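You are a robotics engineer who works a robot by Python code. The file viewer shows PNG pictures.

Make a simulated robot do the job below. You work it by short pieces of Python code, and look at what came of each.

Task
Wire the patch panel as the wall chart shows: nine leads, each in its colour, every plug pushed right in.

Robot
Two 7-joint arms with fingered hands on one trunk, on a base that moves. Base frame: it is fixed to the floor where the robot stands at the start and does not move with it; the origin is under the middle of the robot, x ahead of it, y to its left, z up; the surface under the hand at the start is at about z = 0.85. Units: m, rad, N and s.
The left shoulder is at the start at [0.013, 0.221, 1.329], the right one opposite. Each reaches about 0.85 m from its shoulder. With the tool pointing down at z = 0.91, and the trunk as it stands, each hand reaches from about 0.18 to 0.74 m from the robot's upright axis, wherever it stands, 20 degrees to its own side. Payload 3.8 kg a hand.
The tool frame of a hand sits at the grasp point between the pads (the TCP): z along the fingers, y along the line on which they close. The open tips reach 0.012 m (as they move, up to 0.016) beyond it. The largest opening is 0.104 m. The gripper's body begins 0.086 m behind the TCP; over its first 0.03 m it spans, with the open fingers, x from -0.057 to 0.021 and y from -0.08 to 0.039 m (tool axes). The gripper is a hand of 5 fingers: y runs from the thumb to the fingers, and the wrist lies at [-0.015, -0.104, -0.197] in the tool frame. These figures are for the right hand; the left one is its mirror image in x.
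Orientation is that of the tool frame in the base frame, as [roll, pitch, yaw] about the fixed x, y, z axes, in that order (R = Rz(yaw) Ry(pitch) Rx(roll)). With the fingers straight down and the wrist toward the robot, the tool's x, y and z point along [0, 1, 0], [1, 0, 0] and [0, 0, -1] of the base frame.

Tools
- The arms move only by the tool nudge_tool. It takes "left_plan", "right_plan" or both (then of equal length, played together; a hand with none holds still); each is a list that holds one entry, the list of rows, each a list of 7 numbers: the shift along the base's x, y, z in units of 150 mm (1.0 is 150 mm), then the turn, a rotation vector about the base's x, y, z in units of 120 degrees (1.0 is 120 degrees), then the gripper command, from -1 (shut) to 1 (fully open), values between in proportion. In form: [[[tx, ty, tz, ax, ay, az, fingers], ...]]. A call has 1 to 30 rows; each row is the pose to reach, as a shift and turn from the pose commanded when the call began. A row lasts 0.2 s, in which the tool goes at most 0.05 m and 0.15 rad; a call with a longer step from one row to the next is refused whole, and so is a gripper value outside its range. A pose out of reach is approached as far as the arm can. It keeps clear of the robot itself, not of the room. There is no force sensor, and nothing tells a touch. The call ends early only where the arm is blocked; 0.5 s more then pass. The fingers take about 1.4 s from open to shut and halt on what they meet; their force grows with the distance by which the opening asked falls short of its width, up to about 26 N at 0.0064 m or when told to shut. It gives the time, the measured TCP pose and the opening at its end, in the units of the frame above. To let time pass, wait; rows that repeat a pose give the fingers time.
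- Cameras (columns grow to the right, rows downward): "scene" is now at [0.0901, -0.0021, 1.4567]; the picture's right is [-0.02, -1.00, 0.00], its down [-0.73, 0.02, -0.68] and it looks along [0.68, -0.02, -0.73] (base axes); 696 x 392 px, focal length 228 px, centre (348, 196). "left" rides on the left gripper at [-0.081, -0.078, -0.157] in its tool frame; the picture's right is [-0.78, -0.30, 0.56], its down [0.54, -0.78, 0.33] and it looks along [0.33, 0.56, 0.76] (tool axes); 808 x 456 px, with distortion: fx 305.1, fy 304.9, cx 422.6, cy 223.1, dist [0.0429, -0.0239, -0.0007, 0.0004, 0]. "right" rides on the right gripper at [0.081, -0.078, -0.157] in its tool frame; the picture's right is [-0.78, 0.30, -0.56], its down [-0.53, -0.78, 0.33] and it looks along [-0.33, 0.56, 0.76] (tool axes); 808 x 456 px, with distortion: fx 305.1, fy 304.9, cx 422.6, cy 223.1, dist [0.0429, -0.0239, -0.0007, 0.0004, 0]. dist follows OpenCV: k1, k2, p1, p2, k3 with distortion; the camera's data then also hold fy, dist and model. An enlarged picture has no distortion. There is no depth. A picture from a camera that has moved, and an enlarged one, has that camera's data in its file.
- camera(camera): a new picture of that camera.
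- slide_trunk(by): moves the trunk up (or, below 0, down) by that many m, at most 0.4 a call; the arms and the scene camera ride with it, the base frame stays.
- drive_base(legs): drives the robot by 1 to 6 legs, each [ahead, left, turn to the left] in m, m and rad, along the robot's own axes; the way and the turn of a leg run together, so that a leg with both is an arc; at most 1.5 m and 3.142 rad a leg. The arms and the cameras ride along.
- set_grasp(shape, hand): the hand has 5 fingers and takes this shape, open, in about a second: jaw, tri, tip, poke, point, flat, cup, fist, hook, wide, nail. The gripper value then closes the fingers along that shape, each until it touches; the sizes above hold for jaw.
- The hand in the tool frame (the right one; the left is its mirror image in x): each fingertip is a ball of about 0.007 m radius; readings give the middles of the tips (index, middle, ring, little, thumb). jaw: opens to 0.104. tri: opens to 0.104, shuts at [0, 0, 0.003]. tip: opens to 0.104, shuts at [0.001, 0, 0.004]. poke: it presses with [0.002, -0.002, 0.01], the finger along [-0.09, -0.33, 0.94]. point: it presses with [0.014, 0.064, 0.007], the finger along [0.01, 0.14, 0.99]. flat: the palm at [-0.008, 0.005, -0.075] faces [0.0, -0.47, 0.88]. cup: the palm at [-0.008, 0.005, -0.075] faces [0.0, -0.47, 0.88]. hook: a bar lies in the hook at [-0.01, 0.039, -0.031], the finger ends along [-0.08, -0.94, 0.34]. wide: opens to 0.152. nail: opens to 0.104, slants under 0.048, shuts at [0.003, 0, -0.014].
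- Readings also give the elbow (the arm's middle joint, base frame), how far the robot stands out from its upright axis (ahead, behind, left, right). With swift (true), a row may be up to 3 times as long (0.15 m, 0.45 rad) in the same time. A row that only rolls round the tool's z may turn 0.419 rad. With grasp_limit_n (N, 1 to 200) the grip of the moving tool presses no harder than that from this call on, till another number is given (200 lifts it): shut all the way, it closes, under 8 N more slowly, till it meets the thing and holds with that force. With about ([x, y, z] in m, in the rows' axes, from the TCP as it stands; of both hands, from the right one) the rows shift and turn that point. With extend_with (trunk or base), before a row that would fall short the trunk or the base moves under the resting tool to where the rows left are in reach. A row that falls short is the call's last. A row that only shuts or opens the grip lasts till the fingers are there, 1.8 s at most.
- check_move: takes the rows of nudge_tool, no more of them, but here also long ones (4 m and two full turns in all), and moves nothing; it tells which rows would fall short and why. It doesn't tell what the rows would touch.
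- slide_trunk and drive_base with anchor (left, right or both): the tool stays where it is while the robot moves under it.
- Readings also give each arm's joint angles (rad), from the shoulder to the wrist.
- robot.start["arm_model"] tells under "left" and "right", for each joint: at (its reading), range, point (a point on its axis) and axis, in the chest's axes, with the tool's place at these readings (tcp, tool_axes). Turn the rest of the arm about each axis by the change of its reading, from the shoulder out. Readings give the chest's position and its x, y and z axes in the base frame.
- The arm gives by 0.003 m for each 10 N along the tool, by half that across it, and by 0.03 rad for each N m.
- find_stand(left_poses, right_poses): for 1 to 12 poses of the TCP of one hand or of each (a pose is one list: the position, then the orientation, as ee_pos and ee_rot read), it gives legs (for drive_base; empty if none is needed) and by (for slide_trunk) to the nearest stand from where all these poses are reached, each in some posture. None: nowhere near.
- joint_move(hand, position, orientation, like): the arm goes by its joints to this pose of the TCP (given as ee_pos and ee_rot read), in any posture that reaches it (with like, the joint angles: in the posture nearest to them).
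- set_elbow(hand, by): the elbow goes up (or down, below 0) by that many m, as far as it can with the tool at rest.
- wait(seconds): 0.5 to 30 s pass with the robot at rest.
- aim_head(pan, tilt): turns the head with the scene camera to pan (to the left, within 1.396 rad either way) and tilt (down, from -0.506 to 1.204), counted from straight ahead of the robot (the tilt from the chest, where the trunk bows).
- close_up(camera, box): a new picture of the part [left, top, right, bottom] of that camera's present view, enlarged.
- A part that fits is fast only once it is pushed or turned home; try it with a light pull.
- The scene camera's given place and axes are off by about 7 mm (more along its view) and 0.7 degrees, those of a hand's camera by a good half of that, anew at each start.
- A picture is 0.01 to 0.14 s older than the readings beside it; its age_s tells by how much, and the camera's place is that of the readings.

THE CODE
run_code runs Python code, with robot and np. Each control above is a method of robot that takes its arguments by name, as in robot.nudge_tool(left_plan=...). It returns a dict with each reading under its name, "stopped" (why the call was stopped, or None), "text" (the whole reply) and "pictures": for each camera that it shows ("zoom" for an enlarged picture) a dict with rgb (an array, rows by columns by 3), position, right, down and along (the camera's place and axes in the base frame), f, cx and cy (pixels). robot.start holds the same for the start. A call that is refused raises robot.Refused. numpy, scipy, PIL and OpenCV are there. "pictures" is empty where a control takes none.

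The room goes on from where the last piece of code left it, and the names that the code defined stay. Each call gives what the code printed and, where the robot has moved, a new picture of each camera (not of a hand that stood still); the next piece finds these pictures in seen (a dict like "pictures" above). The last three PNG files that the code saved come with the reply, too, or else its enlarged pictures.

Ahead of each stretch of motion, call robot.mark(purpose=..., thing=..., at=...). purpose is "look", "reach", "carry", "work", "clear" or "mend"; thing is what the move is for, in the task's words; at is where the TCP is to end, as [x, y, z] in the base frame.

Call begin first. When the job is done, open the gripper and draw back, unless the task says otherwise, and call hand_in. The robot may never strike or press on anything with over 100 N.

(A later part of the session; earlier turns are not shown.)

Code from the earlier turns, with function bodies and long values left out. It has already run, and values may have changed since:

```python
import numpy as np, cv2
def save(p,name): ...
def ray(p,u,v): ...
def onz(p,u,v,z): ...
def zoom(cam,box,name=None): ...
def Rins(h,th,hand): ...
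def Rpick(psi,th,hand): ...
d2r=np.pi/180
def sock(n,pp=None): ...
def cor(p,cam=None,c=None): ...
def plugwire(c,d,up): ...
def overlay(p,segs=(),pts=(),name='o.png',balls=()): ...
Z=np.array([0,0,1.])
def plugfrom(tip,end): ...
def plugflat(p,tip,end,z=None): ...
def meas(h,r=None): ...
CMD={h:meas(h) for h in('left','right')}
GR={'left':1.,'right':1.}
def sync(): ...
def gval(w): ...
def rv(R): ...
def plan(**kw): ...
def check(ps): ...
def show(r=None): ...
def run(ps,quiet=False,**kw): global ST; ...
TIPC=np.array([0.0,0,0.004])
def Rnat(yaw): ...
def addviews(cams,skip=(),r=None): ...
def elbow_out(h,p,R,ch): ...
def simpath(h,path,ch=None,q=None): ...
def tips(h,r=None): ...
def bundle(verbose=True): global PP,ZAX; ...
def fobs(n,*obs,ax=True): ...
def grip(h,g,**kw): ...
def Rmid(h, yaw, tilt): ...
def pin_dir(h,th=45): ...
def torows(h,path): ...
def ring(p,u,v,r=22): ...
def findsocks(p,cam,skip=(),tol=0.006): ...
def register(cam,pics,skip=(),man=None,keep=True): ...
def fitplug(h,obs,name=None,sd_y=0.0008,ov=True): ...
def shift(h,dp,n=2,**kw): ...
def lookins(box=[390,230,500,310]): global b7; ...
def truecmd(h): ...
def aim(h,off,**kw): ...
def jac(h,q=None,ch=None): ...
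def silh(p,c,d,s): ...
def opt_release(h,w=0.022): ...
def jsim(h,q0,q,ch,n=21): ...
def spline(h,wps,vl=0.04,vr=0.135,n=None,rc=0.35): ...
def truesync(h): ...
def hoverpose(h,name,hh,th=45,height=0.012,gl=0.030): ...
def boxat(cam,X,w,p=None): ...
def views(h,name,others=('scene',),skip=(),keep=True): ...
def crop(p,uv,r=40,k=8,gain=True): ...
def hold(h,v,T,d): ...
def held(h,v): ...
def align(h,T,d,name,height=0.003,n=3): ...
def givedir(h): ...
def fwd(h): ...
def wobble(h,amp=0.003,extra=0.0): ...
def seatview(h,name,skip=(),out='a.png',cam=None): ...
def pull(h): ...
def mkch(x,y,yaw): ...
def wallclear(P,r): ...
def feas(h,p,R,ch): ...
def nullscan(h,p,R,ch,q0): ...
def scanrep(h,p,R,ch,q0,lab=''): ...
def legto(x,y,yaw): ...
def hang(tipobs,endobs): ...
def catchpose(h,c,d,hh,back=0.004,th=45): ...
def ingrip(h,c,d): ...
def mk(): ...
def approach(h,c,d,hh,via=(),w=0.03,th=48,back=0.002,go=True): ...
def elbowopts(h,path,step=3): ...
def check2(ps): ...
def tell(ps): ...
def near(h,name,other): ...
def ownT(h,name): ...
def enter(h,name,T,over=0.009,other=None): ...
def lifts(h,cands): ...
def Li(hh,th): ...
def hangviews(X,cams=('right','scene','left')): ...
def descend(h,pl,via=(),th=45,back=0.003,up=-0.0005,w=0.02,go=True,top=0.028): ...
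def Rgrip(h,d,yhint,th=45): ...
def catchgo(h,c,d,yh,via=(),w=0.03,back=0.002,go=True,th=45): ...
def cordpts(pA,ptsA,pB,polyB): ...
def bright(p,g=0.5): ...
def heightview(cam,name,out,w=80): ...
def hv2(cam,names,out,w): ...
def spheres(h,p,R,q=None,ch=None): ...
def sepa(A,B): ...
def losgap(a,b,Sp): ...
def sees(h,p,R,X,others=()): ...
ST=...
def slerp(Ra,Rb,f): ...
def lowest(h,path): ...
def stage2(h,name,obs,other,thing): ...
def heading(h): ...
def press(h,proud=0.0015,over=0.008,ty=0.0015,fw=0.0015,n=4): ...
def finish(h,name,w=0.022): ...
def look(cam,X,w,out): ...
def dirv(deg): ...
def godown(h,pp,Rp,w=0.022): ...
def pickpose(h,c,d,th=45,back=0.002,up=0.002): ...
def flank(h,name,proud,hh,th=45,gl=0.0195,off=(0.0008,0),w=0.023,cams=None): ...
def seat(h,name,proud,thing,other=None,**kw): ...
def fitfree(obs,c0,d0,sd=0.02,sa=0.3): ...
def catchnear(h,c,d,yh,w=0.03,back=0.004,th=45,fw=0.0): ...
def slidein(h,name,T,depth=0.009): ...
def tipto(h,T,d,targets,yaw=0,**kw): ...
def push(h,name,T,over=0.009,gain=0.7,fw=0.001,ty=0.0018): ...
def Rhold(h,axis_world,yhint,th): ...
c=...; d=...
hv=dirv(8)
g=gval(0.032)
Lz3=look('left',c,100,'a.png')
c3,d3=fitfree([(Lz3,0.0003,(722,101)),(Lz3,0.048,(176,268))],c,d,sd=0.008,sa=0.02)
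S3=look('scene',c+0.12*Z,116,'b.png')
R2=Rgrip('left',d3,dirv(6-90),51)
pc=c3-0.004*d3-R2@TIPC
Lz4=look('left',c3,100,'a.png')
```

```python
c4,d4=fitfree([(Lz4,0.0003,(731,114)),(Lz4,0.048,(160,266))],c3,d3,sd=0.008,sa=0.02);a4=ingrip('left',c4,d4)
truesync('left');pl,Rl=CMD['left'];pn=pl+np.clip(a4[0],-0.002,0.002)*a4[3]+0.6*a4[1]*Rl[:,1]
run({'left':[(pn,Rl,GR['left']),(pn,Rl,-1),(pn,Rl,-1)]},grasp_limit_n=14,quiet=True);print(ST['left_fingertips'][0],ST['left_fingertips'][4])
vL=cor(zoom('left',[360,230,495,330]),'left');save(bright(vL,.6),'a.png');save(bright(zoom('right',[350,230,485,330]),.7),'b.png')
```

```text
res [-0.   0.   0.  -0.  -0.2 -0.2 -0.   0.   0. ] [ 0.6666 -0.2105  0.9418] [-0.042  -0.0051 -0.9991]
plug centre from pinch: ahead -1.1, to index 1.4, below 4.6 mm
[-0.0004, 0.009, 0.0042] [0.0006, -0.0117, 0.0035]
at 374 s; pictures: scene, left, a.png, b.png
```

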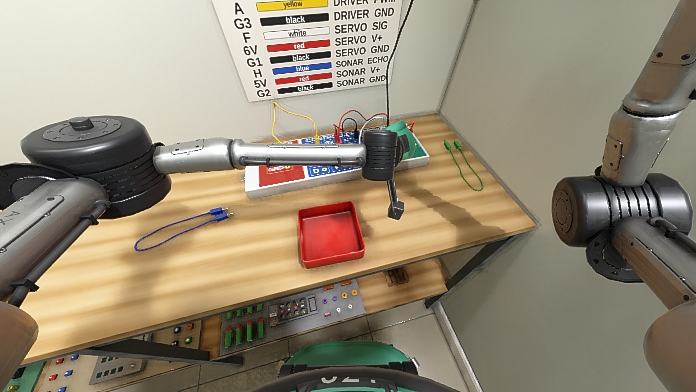

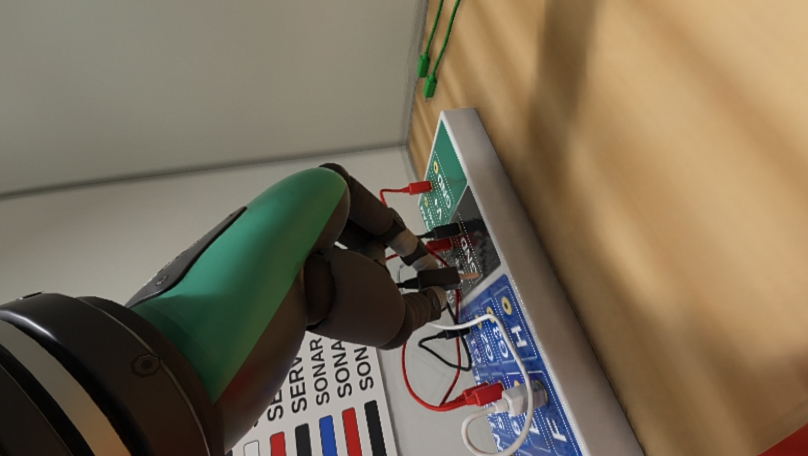

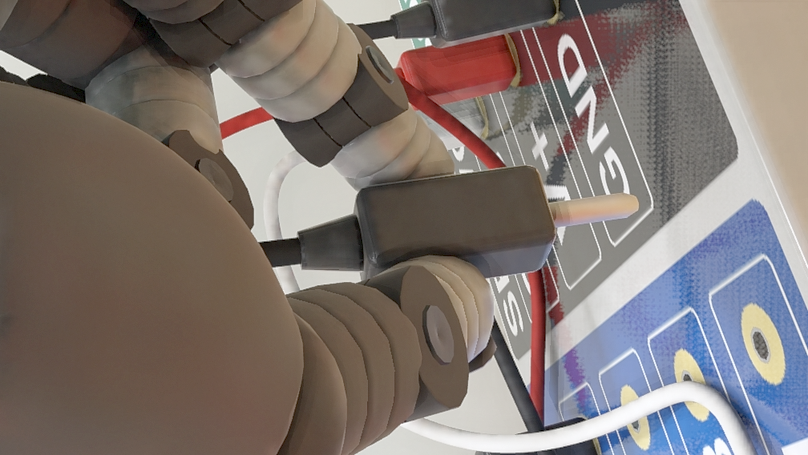

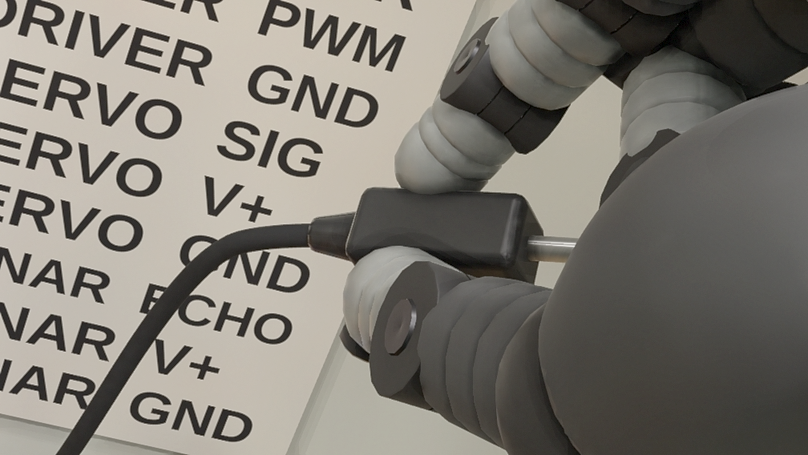

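```python
truesync('left');truesync('right');pl,Rl=CMD['left'];pr,Rr=CMD['right']
Rt=Rpick(-90*d2r,51*d2r,'left');tl=np.array([0.64,-0.205,1.295])
Rrel=Rhold('right',dirv(85),np.cos(12*d2r)*dirv(-5)+np.sin(12*d2r)*Z,68);tr=np.array([0.645,-0.195,0.995])
wl=[([0.65,-0.115,1.08],slerp(Rl,Rt,0.35),None),([0.64,-0.13,1.24],slerp(Rl,Rt,0.8),None),(tl,Rt,None)]
wr=[([0.655,-0.33,1.18],slerp(Rr,Rrel,0.35),None),([0.655,-0.29,1.04],slerp(Rr,Rrel,0.8),None),(tr,Rrel,None)]
ps=plan(left=wl,right=wr);tell(ps);oL=simpath('left',ps['left']);oR=simpath('right',ps['right'])
print([round(float(sepa(spheres('left',*a[:2],x[0]),spheres('right',*b[:2],y[0]))),3) for a,b,x,y in zip(ps['left'],ps['right'],oL,oR)])
print([round(float(np.linalg.norm(a[0]-b[0])),3) for a,b in zip(ps['left'],ps['right'])],np.linalg.norm(pl-pr))
```

```text
every row is in reach
left 16 rows | sim err 0.000 clear 0.119 at 3 [0.5543 0.2715 1.1488] end q [ 1.71  0.18 -0.88  1.59  0.9  -1.68  1.67] elbow [0.5523 0.1811 1.2255]
right 16 rows | sim err 0.000 clear 0.058 at 4 [ 0.289  -0.3752  1.0271] end q [ 0.5   0.36 -0.27  2.05  0.63 -1.36  0.43] elbow [ 0.2389 -0.3172  0.9502]
[0.171, 0.162, 0.141, 0.139, 0.155, 0.158, 0.132, 0.113, 0.113, 0.13, 0.136, 0.122, 0.108, 0.103, 0.118, 0.132]
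[0.332, 0.295, 0.264, 0.243, 0.234, 0.225, 0.209, 0.195, 0.194, 0.205, 0.223, 0.242, 0.252, 0.263, 0.286, 0.3] 0.35305511055416516
at 377 s; pictures: scene
```

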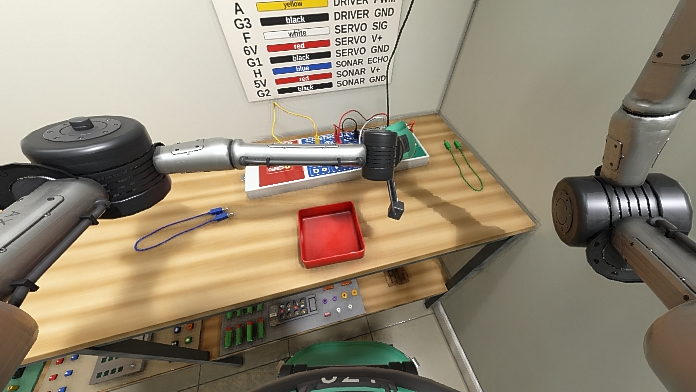

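```python
robot.mark(purpose='carry',thing='second black lead, turned over so that the other plug hangs',at=list(map(float,tl)))
run(ps)
save(bright(zoom('left',[360,230,495,330]),.7),'a.png');save(bright(zoom('right',[290,200,530,335]),.7),'b.png')
```

```text
left pos [ 0.6407 -0.2036  1.2942] err mm [ 0.7  1.4 -0.8] rot err [-0.001  0.003 -0.004] gap 0.0055 q [1.717, 0.202, -0.895, 1.6, 0.916, -1.656, 1.677] elbow [0.5535, 0.1889, 1.2289]
right pos [ 0.6469 -0.1951  0.995 ] err mm [ 1.9 -0.1  0. ] rot err [-0.     0.002 -0.006] gap 0.0096 q [0.503, 0.372, -0.283, 2.04, 0.635, -1.344, 0.443] elbow [0.2379, -0.3195, 0.9527]
t 381.2 stopped None chest [0.1632, 0.0377, 1.199]
at 382 s; pictures: scene, right, left, a.png, b.png
```

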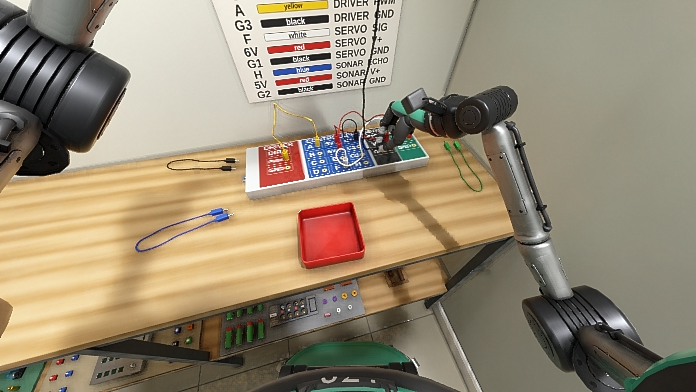

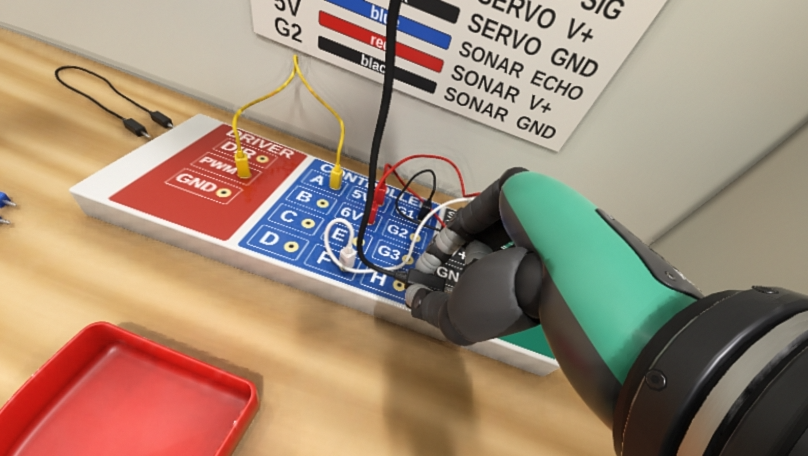

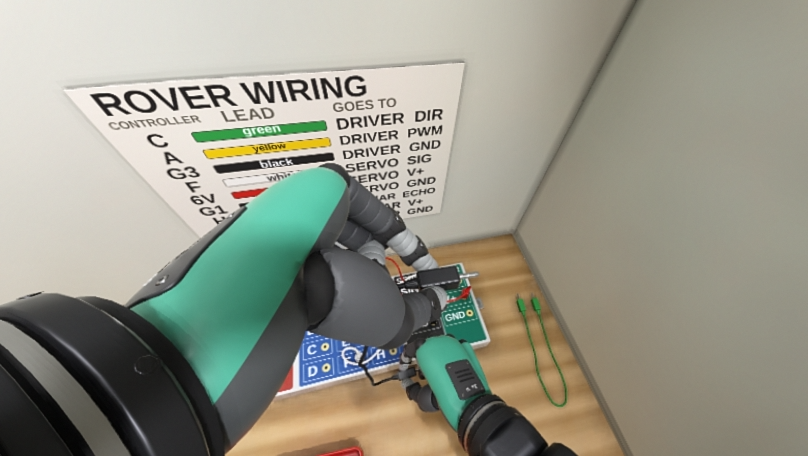

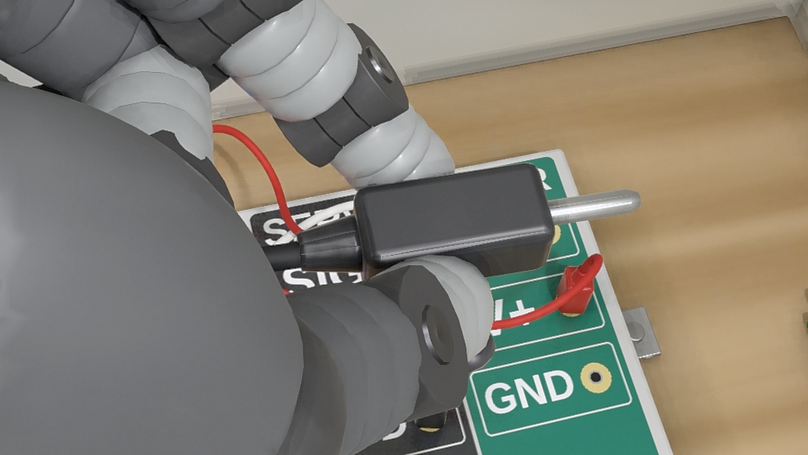

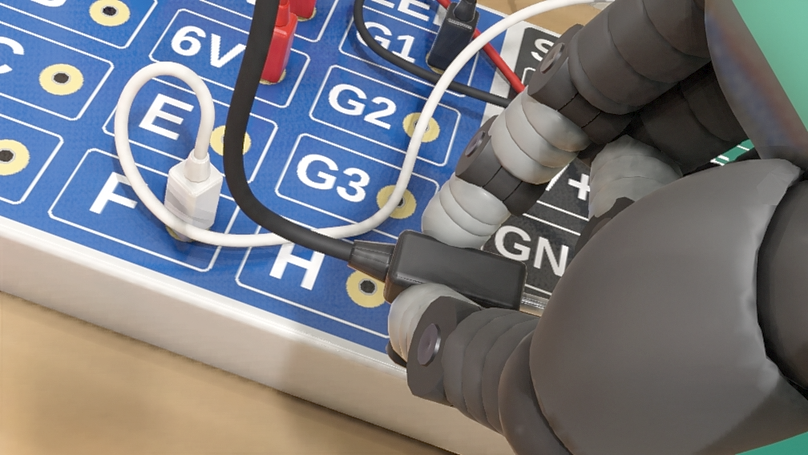

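```python
truesync('right');pr,Rr=CMD['right'];R=Rins(-10*d2r,50*d2r,'right');c=np.array([0.645,-0.15,0.945]);g=gval(0.032)
pre=c+0.005*Z-R@TIPC-0.05*dirv(-10)
path=[(pr,Rr,g),(pr,Rr,g)]+[(p,R_,g) for p,R_,_ in spline('right',[(pr+[-0.015,-0.02,0.015],slerp(Rr,R,.15),None),([0.595,-0.185,0.98],slerp(Rr,R,.7),None),(pre,R,None)])]
if tell({'right':path}):
    robot.mark(purpose='reach',thing='second plug of the second black lead, to grip it the right way round',at=list(map(float,c)))
    run({'right':path})
    Rz=look('right',c,135,'a.png');save(bright(Rz,.6),'a.png');Lz=look('left',c,110,'b.png')
```

```text
every row is in reach
right 17 rows | sim err 0.000 clear 0.029 at 16 [ 0.1749 -0.3971  0.9962] end q [ 0.44  0.77 -0.64  2.26  0.82 -0.89 -1.02] elbow [ 0.1749 -0.3971  0.9962]
left pos [ 0.6406 -0.2035  1.2942] err mm [ 0.6  1.5 -0.8] rot err [-0.001  0.001 -0.006] gap 0.0055 q [1.74, 0.209, -0.909, 1.597, 0.935, -1.649, 1.682] elbow [0.5508, 0.19, 1.2349]
right pos [ 0.5924 -0.1411  0.9525] err mm [-0.3 -0.3 -0.1] rot err [ 0.    -0.    -0.006] gap 0.0335 q [0.452, 0.78, -0.639, 2.279, 0.81, -0.897, -0.998] elbow [0.1762, -0.3998, 0.9925]
t 386.8 stopped None chest [0.1628, 0.0374, 1.1958]
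right [[], ['C', 'D', 'H'], ['H']] dx [-0.8  0.1 -0.3 -0.5 -0.3  0.6] rms mm 0.021
left [['D'], ['C', 'D', 'NGND'], ['C', 'D', 'NGND']] dx [ 0.1  0.2  0.2 -0.4  0.2  0.6] rms mm 0.039
at 387 s; pictures: scene, right, a.png, b.png
```

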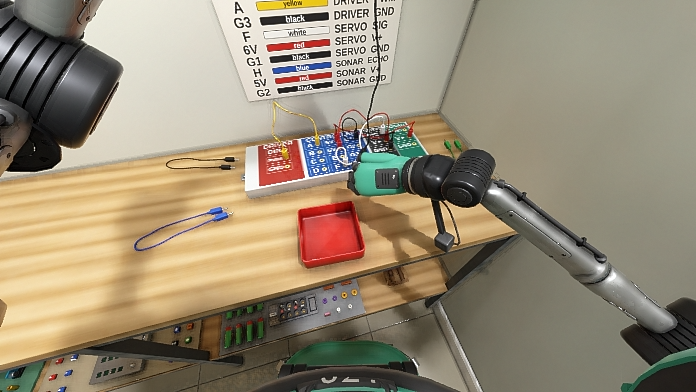

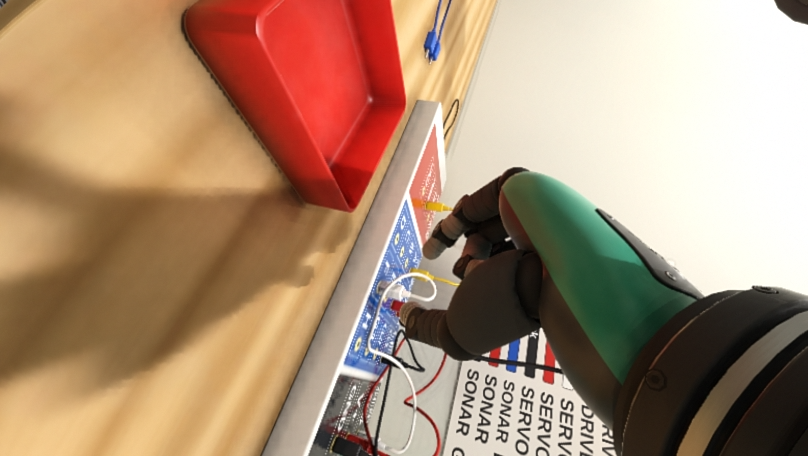

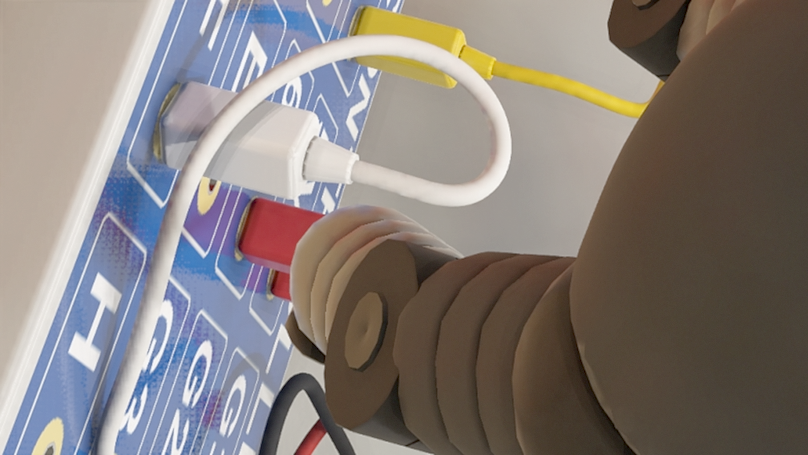

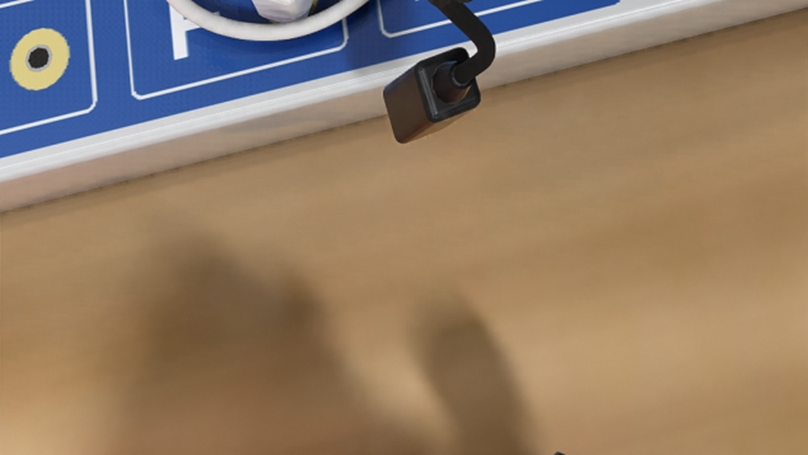

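```python
X0=onz(Lz,460,77,0.965);print(X0)
Lz=look('left',X0,70,'a.png');save(bright(Lz,.6),'a.png');S=look('scene',X0,60,'b.png');save(bright(S,.7),'b.png')
```

```text
[ 0.6661 -0.1669  0.965 ]
left [[], ['C', 'D', 'NGND'], ['C', 'D', 'NGND']] dx [ 0.1  0.3  0.2 -0.3  0.2  0.7] rms mm 0.042
scene [['E'], ['DGND', 'B', 'C', 'D'], ['E', 'ECHO', 'NGND']] dx [ 0.5  0.2 -0.9  0.5 -0.7 -0. ] rms mm 0.074
at 387 s; pictures: a.png, b.png
```

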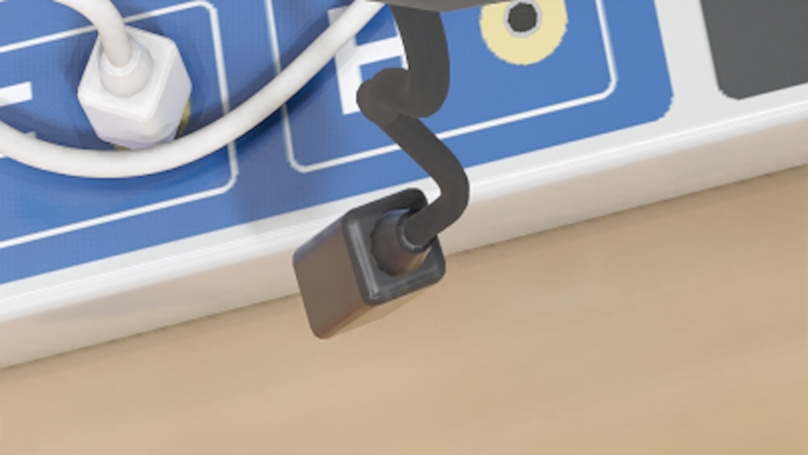

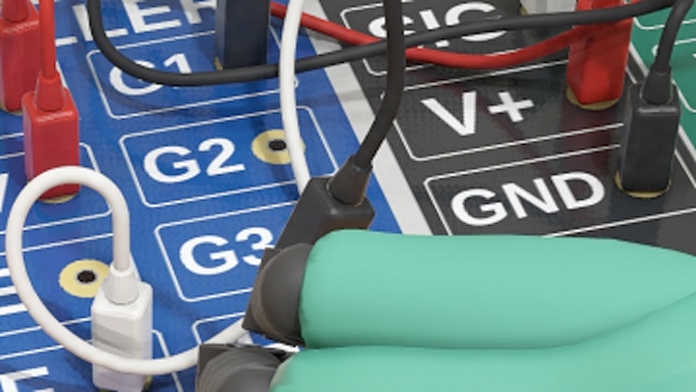

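```python
c,d=fitfree([(Lz,0.048,(413,234)),(Lz,0.040,(394,246)),(Lz,0.014,(343,283)),(S,0.048,(359,165)),(S,0.040,(345,194))],X0-0.021*Z,-Z)
def onplane(p,u,v,X,n):
    o,r=ray(p,u,v);return o+r*((X-o)@n)/(r@n)
cs=[onplane(Lz,u,v,c-0.013*d,d) for u,v in[(341,213),(420,187),(447,275),(367,307)]]
yh=(cs[0]-cs[1])+(cs[3]-cs[2]);xh=(cs[0]-cs[3])+(cs[1]-cs[2]);yh=yh/np.linalg.norm(yh)+np.cross(-d,xh)/np.linalg.norm(xh);yh/=np.linalg.norm(yh);print(yh,np.degrees(np.arctan2(yh[1],yh[0]))-90)
truesync('right');R=Rgrip('right',d,yh,49);hv=R[:,2]-(R[:,2]@d)*d;hv/=np.linalg.norm(hv);pc=c-0.004*d-R@TIPC
ps=plan(right=[(pc-0.024*hv,R,gval(0.032))],vl=0.03)
tell({'right':ps['right']+[(pc,R,0)]});elbowopts('right',ps['right']+[(pc,R,0)],step=2)
overlay(bright(Lz,.6),plugwire(c,d,yh),name='a.png');overlay(bright(S,.7),plugwire(c,d,yh),name='b.png')
```

```text
res [ 0.4  0.2  1.1  0.2  0.  -0.  -0.4 -0.5 -1.2  0.2 -0.   0.3  0.6 -1.1 -0.3] [ 0.6657 -0.1607  0.9569] [ 0.0986  0.3051 -0.9472]
[-0.1017  0.9499  0.2954] 6.1100055268773446
every row is in reach
right 6 rows | sim err 0.000 clear 0.011 at 2 [ 0.174  -0.4143  1.0124] end q [ 0.57  0.72 -0.6   1.81  1.8  -0.75 -1.91] elbow [ 0.2057 -0.3949  0.9987]
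by -0.076 [ 0.06 -0.34 -0.08] -0.098 -> [ 0.2649 -0.1432  0.9321] -0.095 0.0
by -0.087 [ 0.07 -0.18 -0.13] -0.054 -> [ 0.25   -0.1764  0.9221] -0.053 0.0
by -0.092 [ 0.1  -0.02 -0.18] -0.009 -> [ 0.2363 -0.2128  0.9178] -0.007 0.0
by -0.089 [ 0.13  0.14 -0.24] 0.017 -> [ 0.2245 -0.2508  0.9202] 0.023 0.0
by -0.078 [ 0.18  0.3  -0.31] 0.047 -> [ 0.2152 -0.2886  0.9291] 0.054 0.0
by -0.061 [ 0.24  0.45 -0.38] 0.076 -> [ 0.2089 -0.3243  0.9441] 0.069 0.0
by -0.038 [ 0.31  0.59 -0.48] 0.071 -> [ 0.2056 -0.3563  0.964 ] 0.056 0.0
by -0.012 [ 0.4   0.72 -0.58] 0.04 -> [ 0.2051 -0.3834  0.9868] 0.024 0.0
by 0.015 [ 0.51  0.82 -0.71] 0.017 -> [ 0.2068 -0.405   1.0107] 0.001 0.0
by 0.042 [ 0.64  0.91 -0.84] -0.001 -> [ 0.2101 -0.4213  1.0339] -0.015 0.0
by 0.066 [ 0.78  0.97 -0.99] -0.014 -> [ 0.2138 -0.4322  1.0534] -0.026 0.0
by 0.089 [ 0.92  1.01 -1.14] -0.022 -> [ 0.2173 -0.4394  1.0694] -0.033 0.0
by 0.110 [ 1.07  1.04 -1.29] -0.028 -> [ 0.2207 -0.4443  1.0826] -0.037 0.0
at 387 s; pictures: scene, a.png, b.png
```

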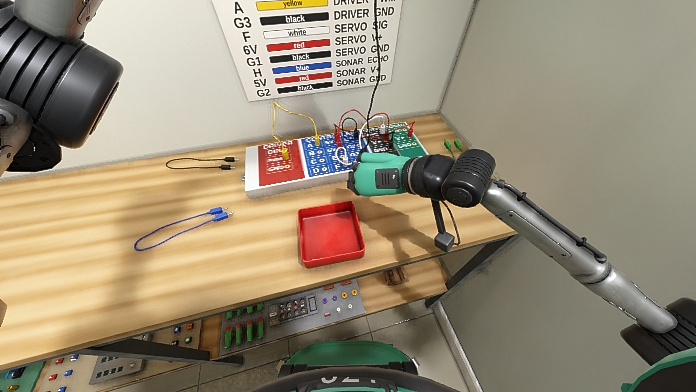

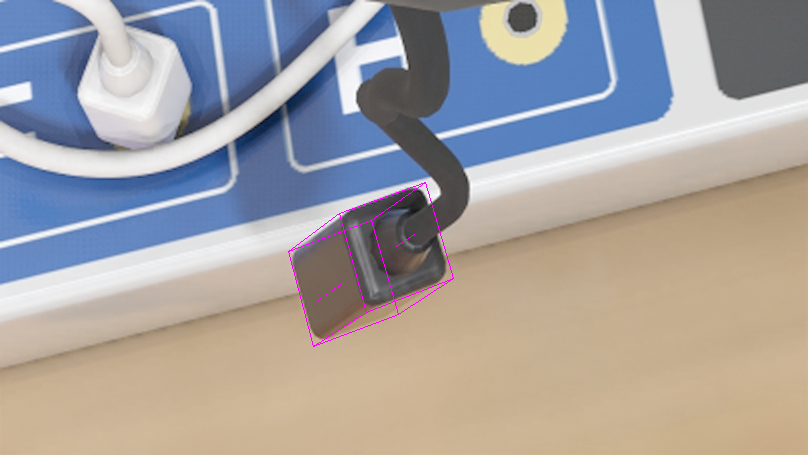

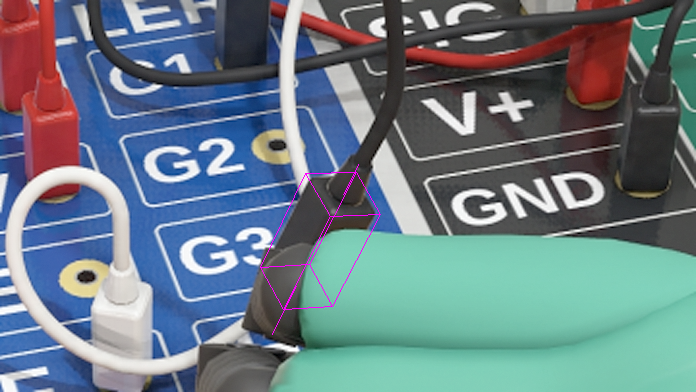

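```python
ST=robot.set_elbow(hand='right',by=-0.05)
v=catchnear('right',c,d,yh,w=0.032,th=49)
Rz=look('right',c,100,'a.png');overlay(bright(Rz,.6),plugwire(c,d,yh),balls=[(t,.007) for t in tips('right')],name='a.png')
Lz=look('left',c,80,'b.png');overlay(bright(Lz,.6),plugwire(c,d,yh),balls=[(t,.007) for t in tips('right')],name='b.png')
```

```text
every row is in reach
right 8 rows | sim err 0.000 clear 0.068 at 2 [ 0.1663 -0.3574  0.9574] end q [ 0.43  0.51 -0.35  1.81  1.58 -0.96 -1.88] elbow [ 0.2061 -0.3461  0.9577]
left pos [ 0.6403 -0.2036  1.2943] err mm [ 0.3  1.4 -0.7] rot err [-0.001  0.001 -0.006] gap 0.0055 q [1.737, 0.211, -0.911, 1.599, 0.934, -1.648, 1.682] elbow [0.5568, 0.1887, 1.2313]
right pos [ 0.6607 -0.162   0.9634] err mm [-1.4  0.9  0.6] rot err [ 0.006 -0.002 -0.004] gap 0.0335 q [0.424, 0.489, -0.337, 1.812, 1.567, -0.972, -1.878] elbow [0.2064, -0.3403, 0.9556]
t 389.6 stopped None chest [0.164, 0.0365, 1.1968]
plug centre from pinch: ahead 1.4, to index -1.0, below 5.1 mm
right [[], ['H'], ['H']] dx [-1.1  0.5 -0.5 -0.6 -1.   0.2] rms mm 0.016
left [[], ['C', 'D', 'NGND'], ['C', 'D', 'NGND']] dx [-0.4  1.   1.3 -0.9 -1.4 -0.4] rms mm 0.034
at 390 s; pictures: scene, right, a.png, b.png
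```

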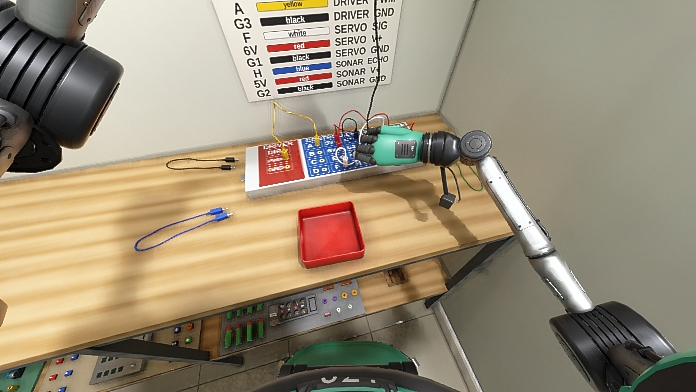

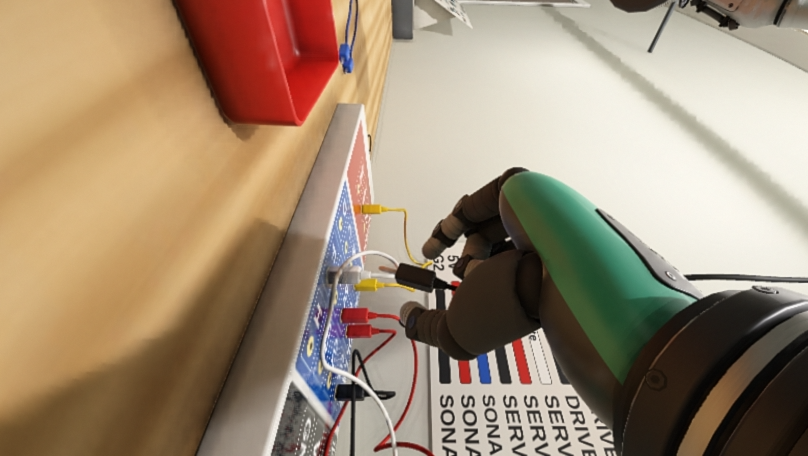

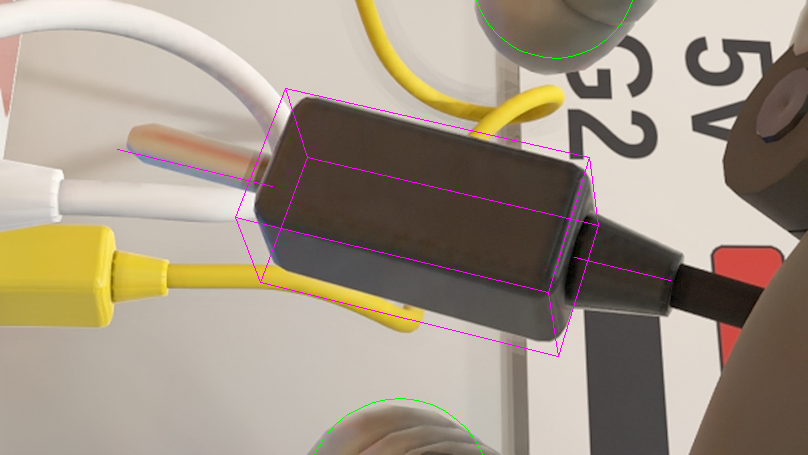

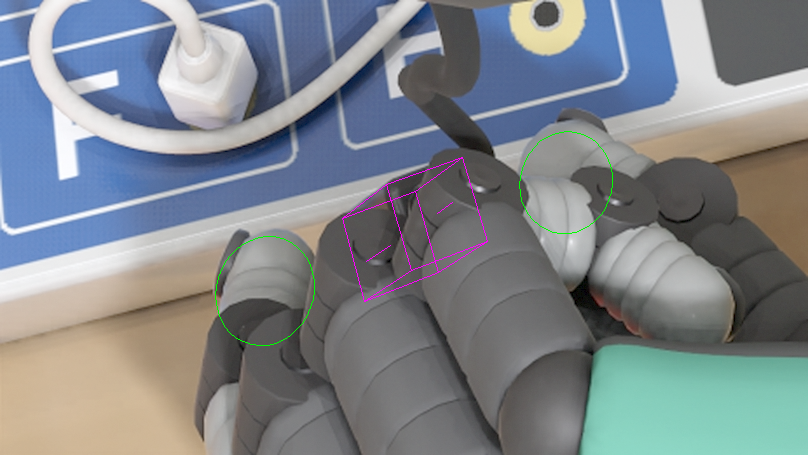

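```python
truesync('right');pr,Rr=CMD['right'];pn=pr+0.0012*hv
run({'right':[(pn,Rr,GR['right']),(pn,Rr,-1),(pn,Rr,-1)]},grasp_limit_n=14,quiet=True);print(ST['right_fingertips'][0],ST['right_fingertips'][4])
save(bright(zoom('right',[350,230,485,330]),.6),'c.png')
Rz=look('right',sock('G2')+0.02*Z,200,'a.png');Lz=look('left',sock('G3')+0.02*Z,130,'b.png')
```

```text
[0.0057, 0.0071, 0.0045] [-0.0018, -0.0133, 0.002]
right [['G2', 'H'], ['H'], ['G2', 'H']] dx [-1.4  1.2 -0.8 -0.6 -1.  -0.1] rms mm 0.021
left [[], ['C', 'D', 'NGND'], ['C', 'D', 'NGND']] dx [-0.3  1.   1.3 -0.9 -1.4 -0.5] rms mm 0.039
at 392 s; pictures: scene, right, c.png, a.png, b.png
```

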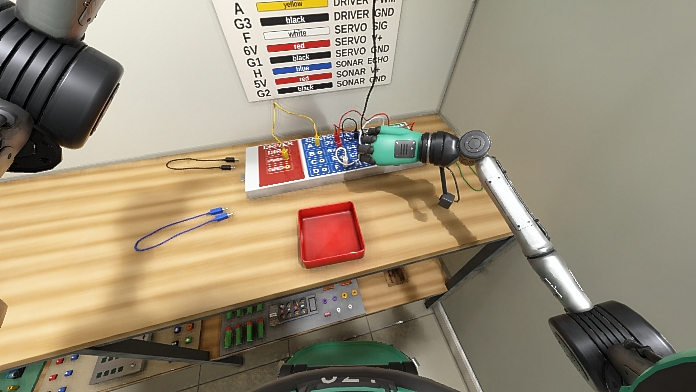

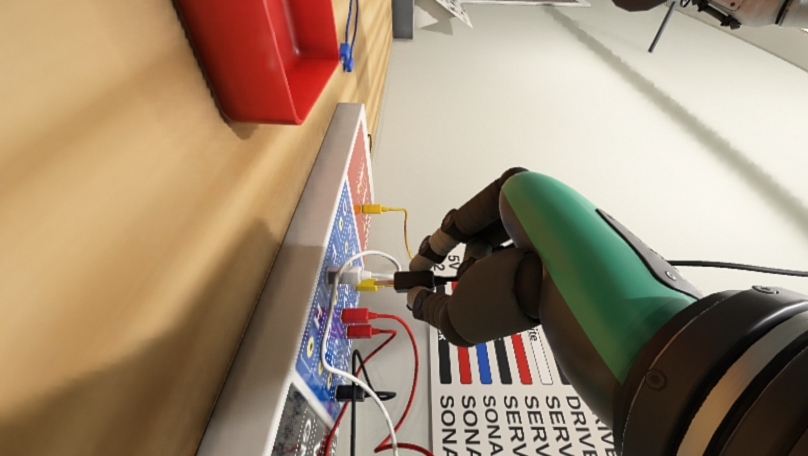

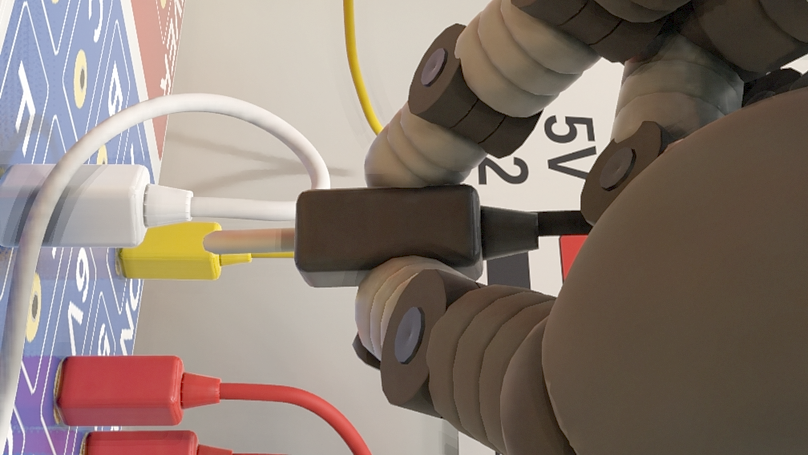

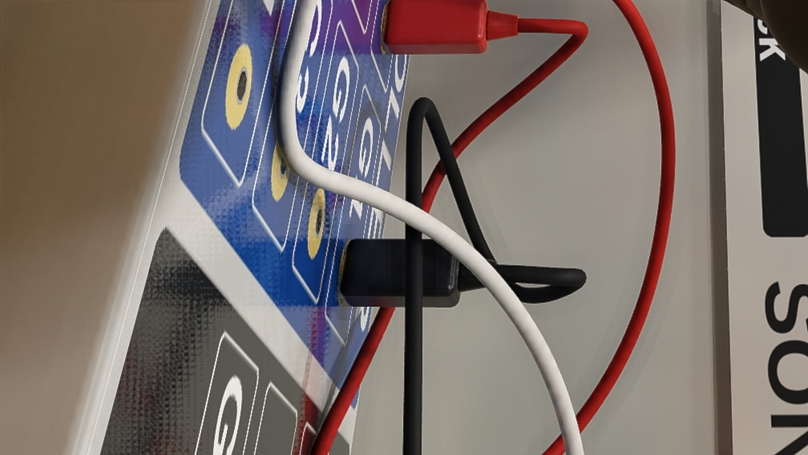

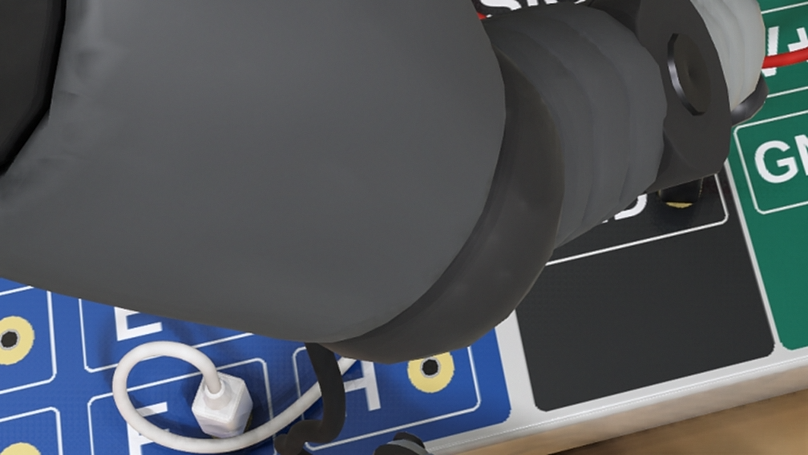

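```python
print(sock('G2'),sock('G3'))
_=cordpts(S,[(297,5),(290,45),(288,85),(291,125),(297,165),(304,188)],Rz,[(305,0),(290,90),(292,150),(315,176),(370,193),(430,228),(490,275),(540,350),(575,450)])
_=cordpts(S,[(100,35),(140,70),(220,76),(280,68),(340,52)],Rz,[(490,260),(460,190),(428,105),(415,110),(414,200),(413,320),(412,450)])
Tl,dl=fitplug('left',[(vL,0,(638,203)),(vL,.048,(301,252)),(vL,None,(552,215))],ov=False)
vR=cor(zoom('right',[350,230,485,330]),'right')
Tr,dr=fitplug('right',[(vR,0,(203,243)),(vR,.048,(538,226)),(vR,None,(295,240))],ov=False)
```

```text
[ 0.7768 -0.1944  0.8858] [ 0.7418 -0.1922  0.8858]
(297, 5) [[0.7864, -0.2013, 0.9202]]
(290, 45) [[0.7805, -0.1977, 0.9135]]
(288, 85) [[0.7735, -0.1949, 0.9073]]
(291, 125) [[0.7658, -0.1932, 0.9015]]
(297, 165) [[0.7584, -0.1923, 0.8951]]
(304, 188) [[0.7533, -0.1924, 0.892]]
(100, 35) [[0.8155, -0.1598, 0.9002], [0.8209, -0.1614, 0.8958]]
(140, 70) [[0.7962, -0.1643, 0.9026], [0.8006, -0.1657, 0.899]]
(220, 76) [[0.7785, -0.179, 0.9102], [0.7871, -0.1821, 0.903]]
(280, 68) [[0.7694, -0.1911, 0.9165], [0.7828, -0.1963, 0.9053]]
(340, 52) [[0.7621, -0.2032, 0.9234], [0.7814, -0.2115, 0.9075]]
tip [ 0.6402 -0.0378  1.3086] dir [-0.0059 -0.9946 -0.1033] tilt deg 84.1 | tool tip [ 0.1196 -0.0013 -0.1156] dir [-0.707  -0.      0.7072] grip from tip -0.1690 off -0.0000 -0.0000 res [ 0.   0.  -0.1  0.1  0.  -0.  -0.  -0.  -0. ]
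tip [ 0.6692 -0.1607  0.931 ] dir [ 0.2531  0.0924 -0.963 ] tilt deg 15.6 | tool tip [ 0.0225 -0.0107  0.0206] dir [ 0.6397 -0.2267  0.7345] grip from tip 0.0276 off 0.0014 0.0041 res [ 1.  -0.2 -1.8  1.2  0.7 -5.8  1.7  1.   0.2]
at 392 s; pictures: 1304_zoom.png
```

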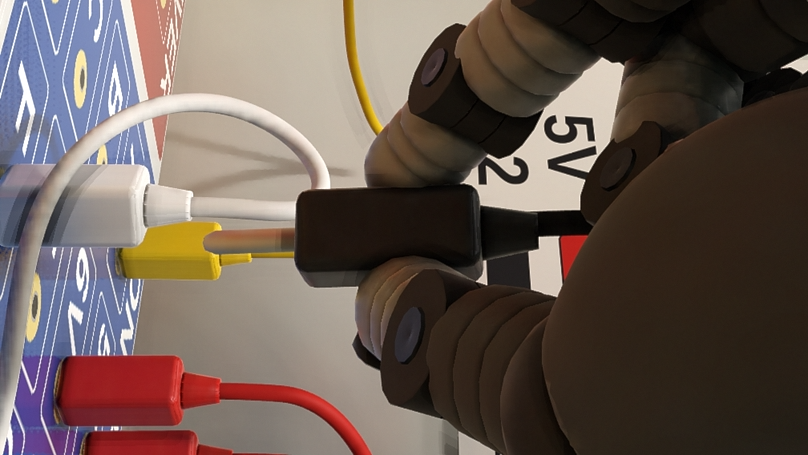

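```python
robot.mark(purpose='mend',thing='skewed grip on the hanging black plug',at=list(map(float,CMD['right'][0])))
run({'right':[(CMD['right'][0],CMD['right'][1],gval(0.028))]*3},quiet=True)
Rz=look('right',c,100,'a.png');overlay(bright(Rz,.6),plugwire(c,d,yh),balls=[(t,.007) for t in tips('right')],name='a.png')
Rz2=look('right',c,100,'b.png');save(bright(Rz2,.6),'b.png');print(ST['right_fingertips'][0],ST['right_fingertips'][4])
```

```text
right [[], ['H'], ['H']] dx [-1.3  1.  -0.8 -1.1 -1.2  0.1] rms mm 0.009
right [[], ['E', 'H'], ['H']] dx [-1.4  1.1 -0.3 -1.7 -1.4  0. ] rms mm 0.014
[-0.0002, 0.0207, 0.0039] [0.0007, -0.0214, 0.0032]
at 394 s; pictures: scene, right, a.png, b.png
```

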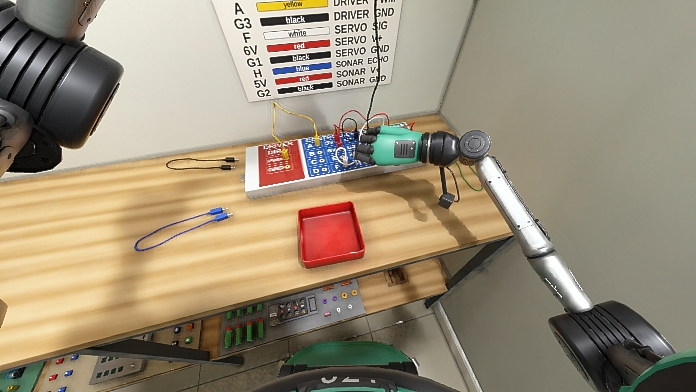

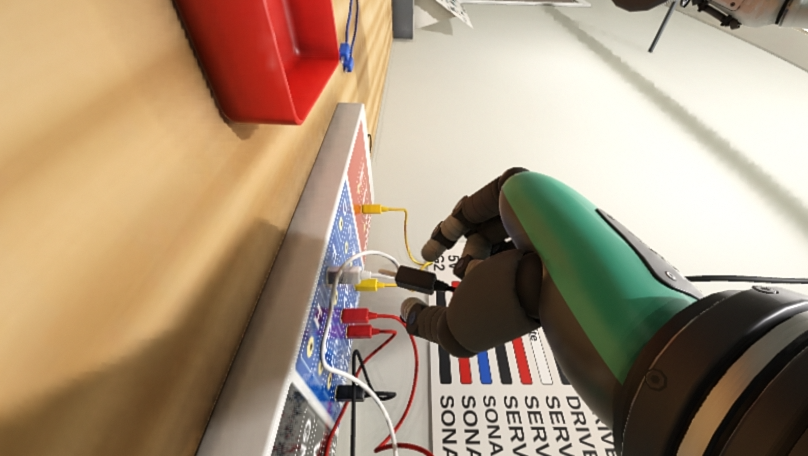

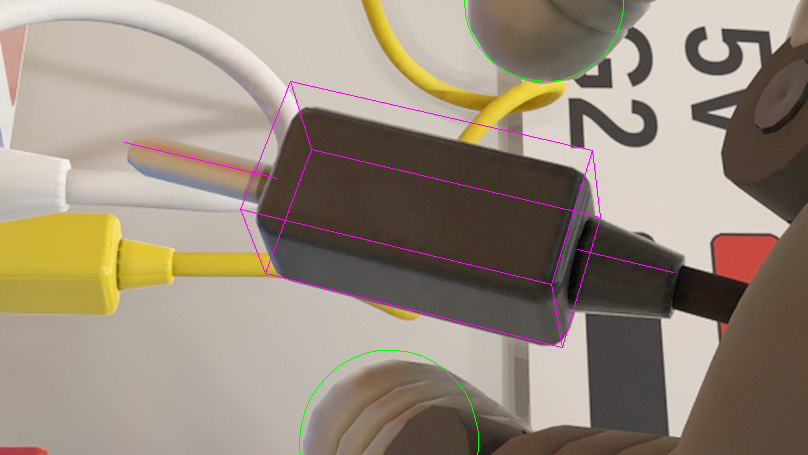

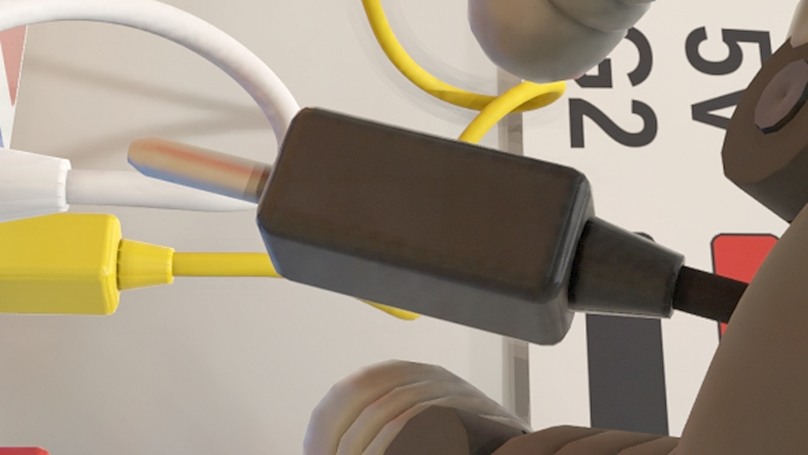

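```python
c4,d4=fitfree([(Rz2,0.0003,(128,151)),(Rz2,0.048,(678,292))],c,d,sd=0.008,sa=0.02);a4=ingrip('right',c4,d4)
truesync('right');pr,Rr=CMD['right'];pn=pr+np.clip(a4[0],-0.002,0.003)*a4[3]+0.7*a4[1]*Rr[:,1]
run({'right':[(pn,Rr,GR['right']),(pn,Rr,GR['right']),(pn,Rr,-1),(pn,Rr,-1)]},grasp_limit_n=11,quiet=True);print(ST['right_fingertips'][0],ST['right_fingertips'][4])
vR=cor(zoom('right',[350,230,485,330]),'right');save(bright(vR,.6),'a.png')
```

```text
res [-0.   0.2  0.  -0.2 -0.1 -0.2  0.  -0.6  0.3] [ 0.6652 -0.1624  0.9569] [ 0.0918  0.316  -0.9443]
plug centre from pinch: ahead -2.5, to index -3.8, below 2.4 mm
[0.0011, 0.0096, 0.004] [-0.0004, -0.0119, 0.0018]
at 396 s; pictures: scene, right, a.png
```

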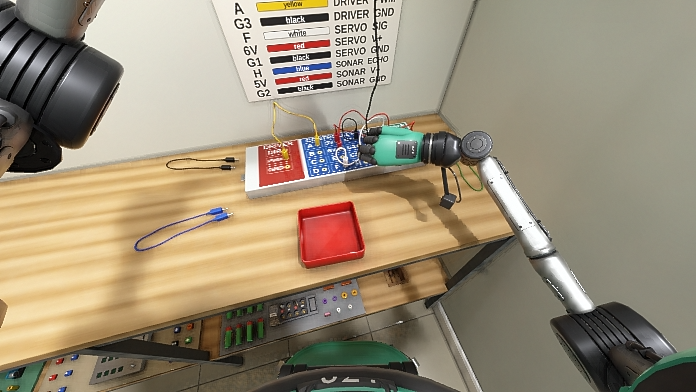

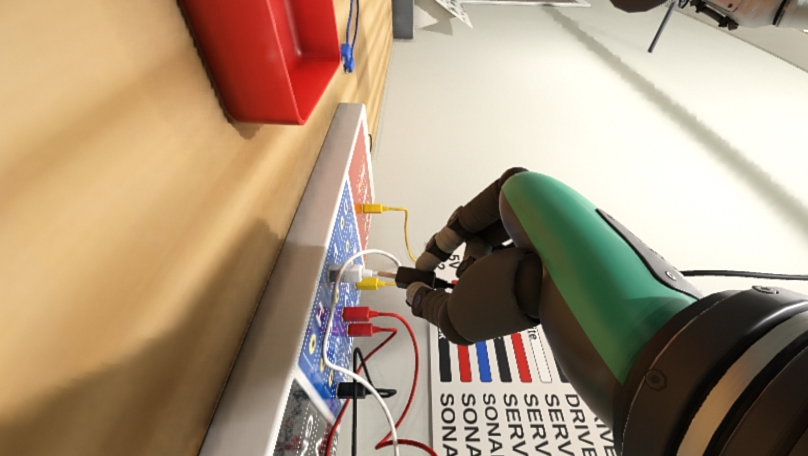

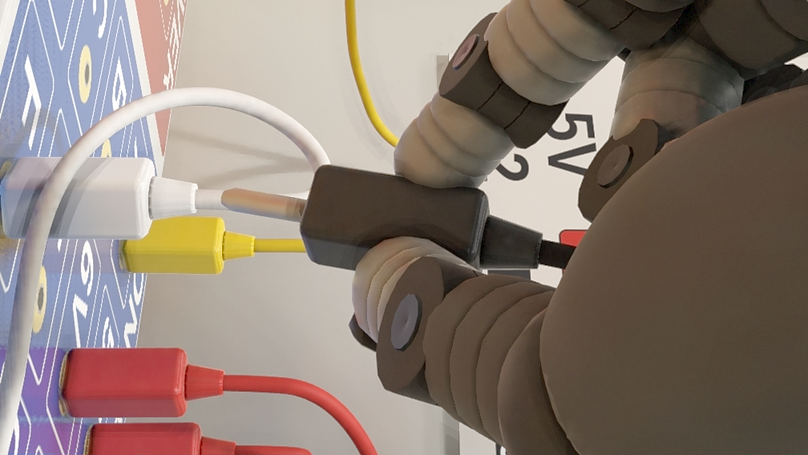

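```python
truesync('left');truesync('right');pl,Rl=CMD['left'];pr,Rr=CMD['right']
ph,Rh=hoverpose('right','NGND',-15,th=49,height=0.013,gl=0.031)
Rw=Li(-3,51);pw=np.array([0.725,-0.19,1.005])
wl=[([0.66,-0.16,1.17],slerp(Rl,Rw,0.5),None),([0.70,-0.17,1.06],slerp(Rl,Rw,0.9),None),(pw,Rw,None)]
wr=[([0.66,-0.26,0.985],slerp(Rr,Rh,.4),None),(ph+[-0.015,0.008,0.045],Rh,None),(ph,Rh,None)]
ps=plan(left=wl,right=wr);tell(ps);oL=simpath('left',ps['left']);oR=simpath('right',ps['right'])
print([round(float(sepa(spheres('left',*a[:2],x[0]),spheres('right',*b[:2],y[0]))),3) for a,b,x,y in zip(ps['left'],ps['right'],oL,oR)])
print([round(float(np.linalg.norm(a[0]-b[0])),3) for a,b in zip(ps['left'],ps['right'])],np.linalg.norm(pl-pr))
print(sees('left',pw,Rw,sock('NGND')+0.012*Z,[spheres('right',ph,Rh)[2:]]));print([round(float(x[2]),3) for x in oR])
```

```text
every row is in reach
left 17 rows | sim err 0.000 clear 0.119 at 13 [0.5582 0.2698 1.1814] end q [ 1.56  0.44 -1.6   1.71  0.56 -0.85  0.02] elbow [0.5585 0.2491 1.1636]
right 17 rows | sim err 0.000 clear 0.037 at 11 [ 0.2305 -0.392   1.0056] end q [ 0.69  0.59 -0.38  1.46  1.3  -0.99 -1.75] elbow [ 0.2479 -0.3811  1.0034]
[0.209, 0.19, 0.172, 0.157, 0.146, 0.137, 0.133, 0.131, 0.125, 0.118, 0.114, 0.108, 0.103, 0.1, 0.094, 0.08, 0.072]
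[0.323, 0.303, 0.284, 0.267, 0.251, 0.239, 0.23, 0.224, 0.219, 0.213, 0.209, 0.207, 0.206, 0.205, 0.2, 0.184, 0.175] 0.333889875370528
0.018747779496880026
[0.075, 0.074, 0.068, 0.061, 0.055, 0.05, 0.046, 0.042, 0.04, 0.038, 0.037, 0.037, 0.038, 0.04, 0.043, 0.047, 0.049]
at 396 s; pictures: scene
```

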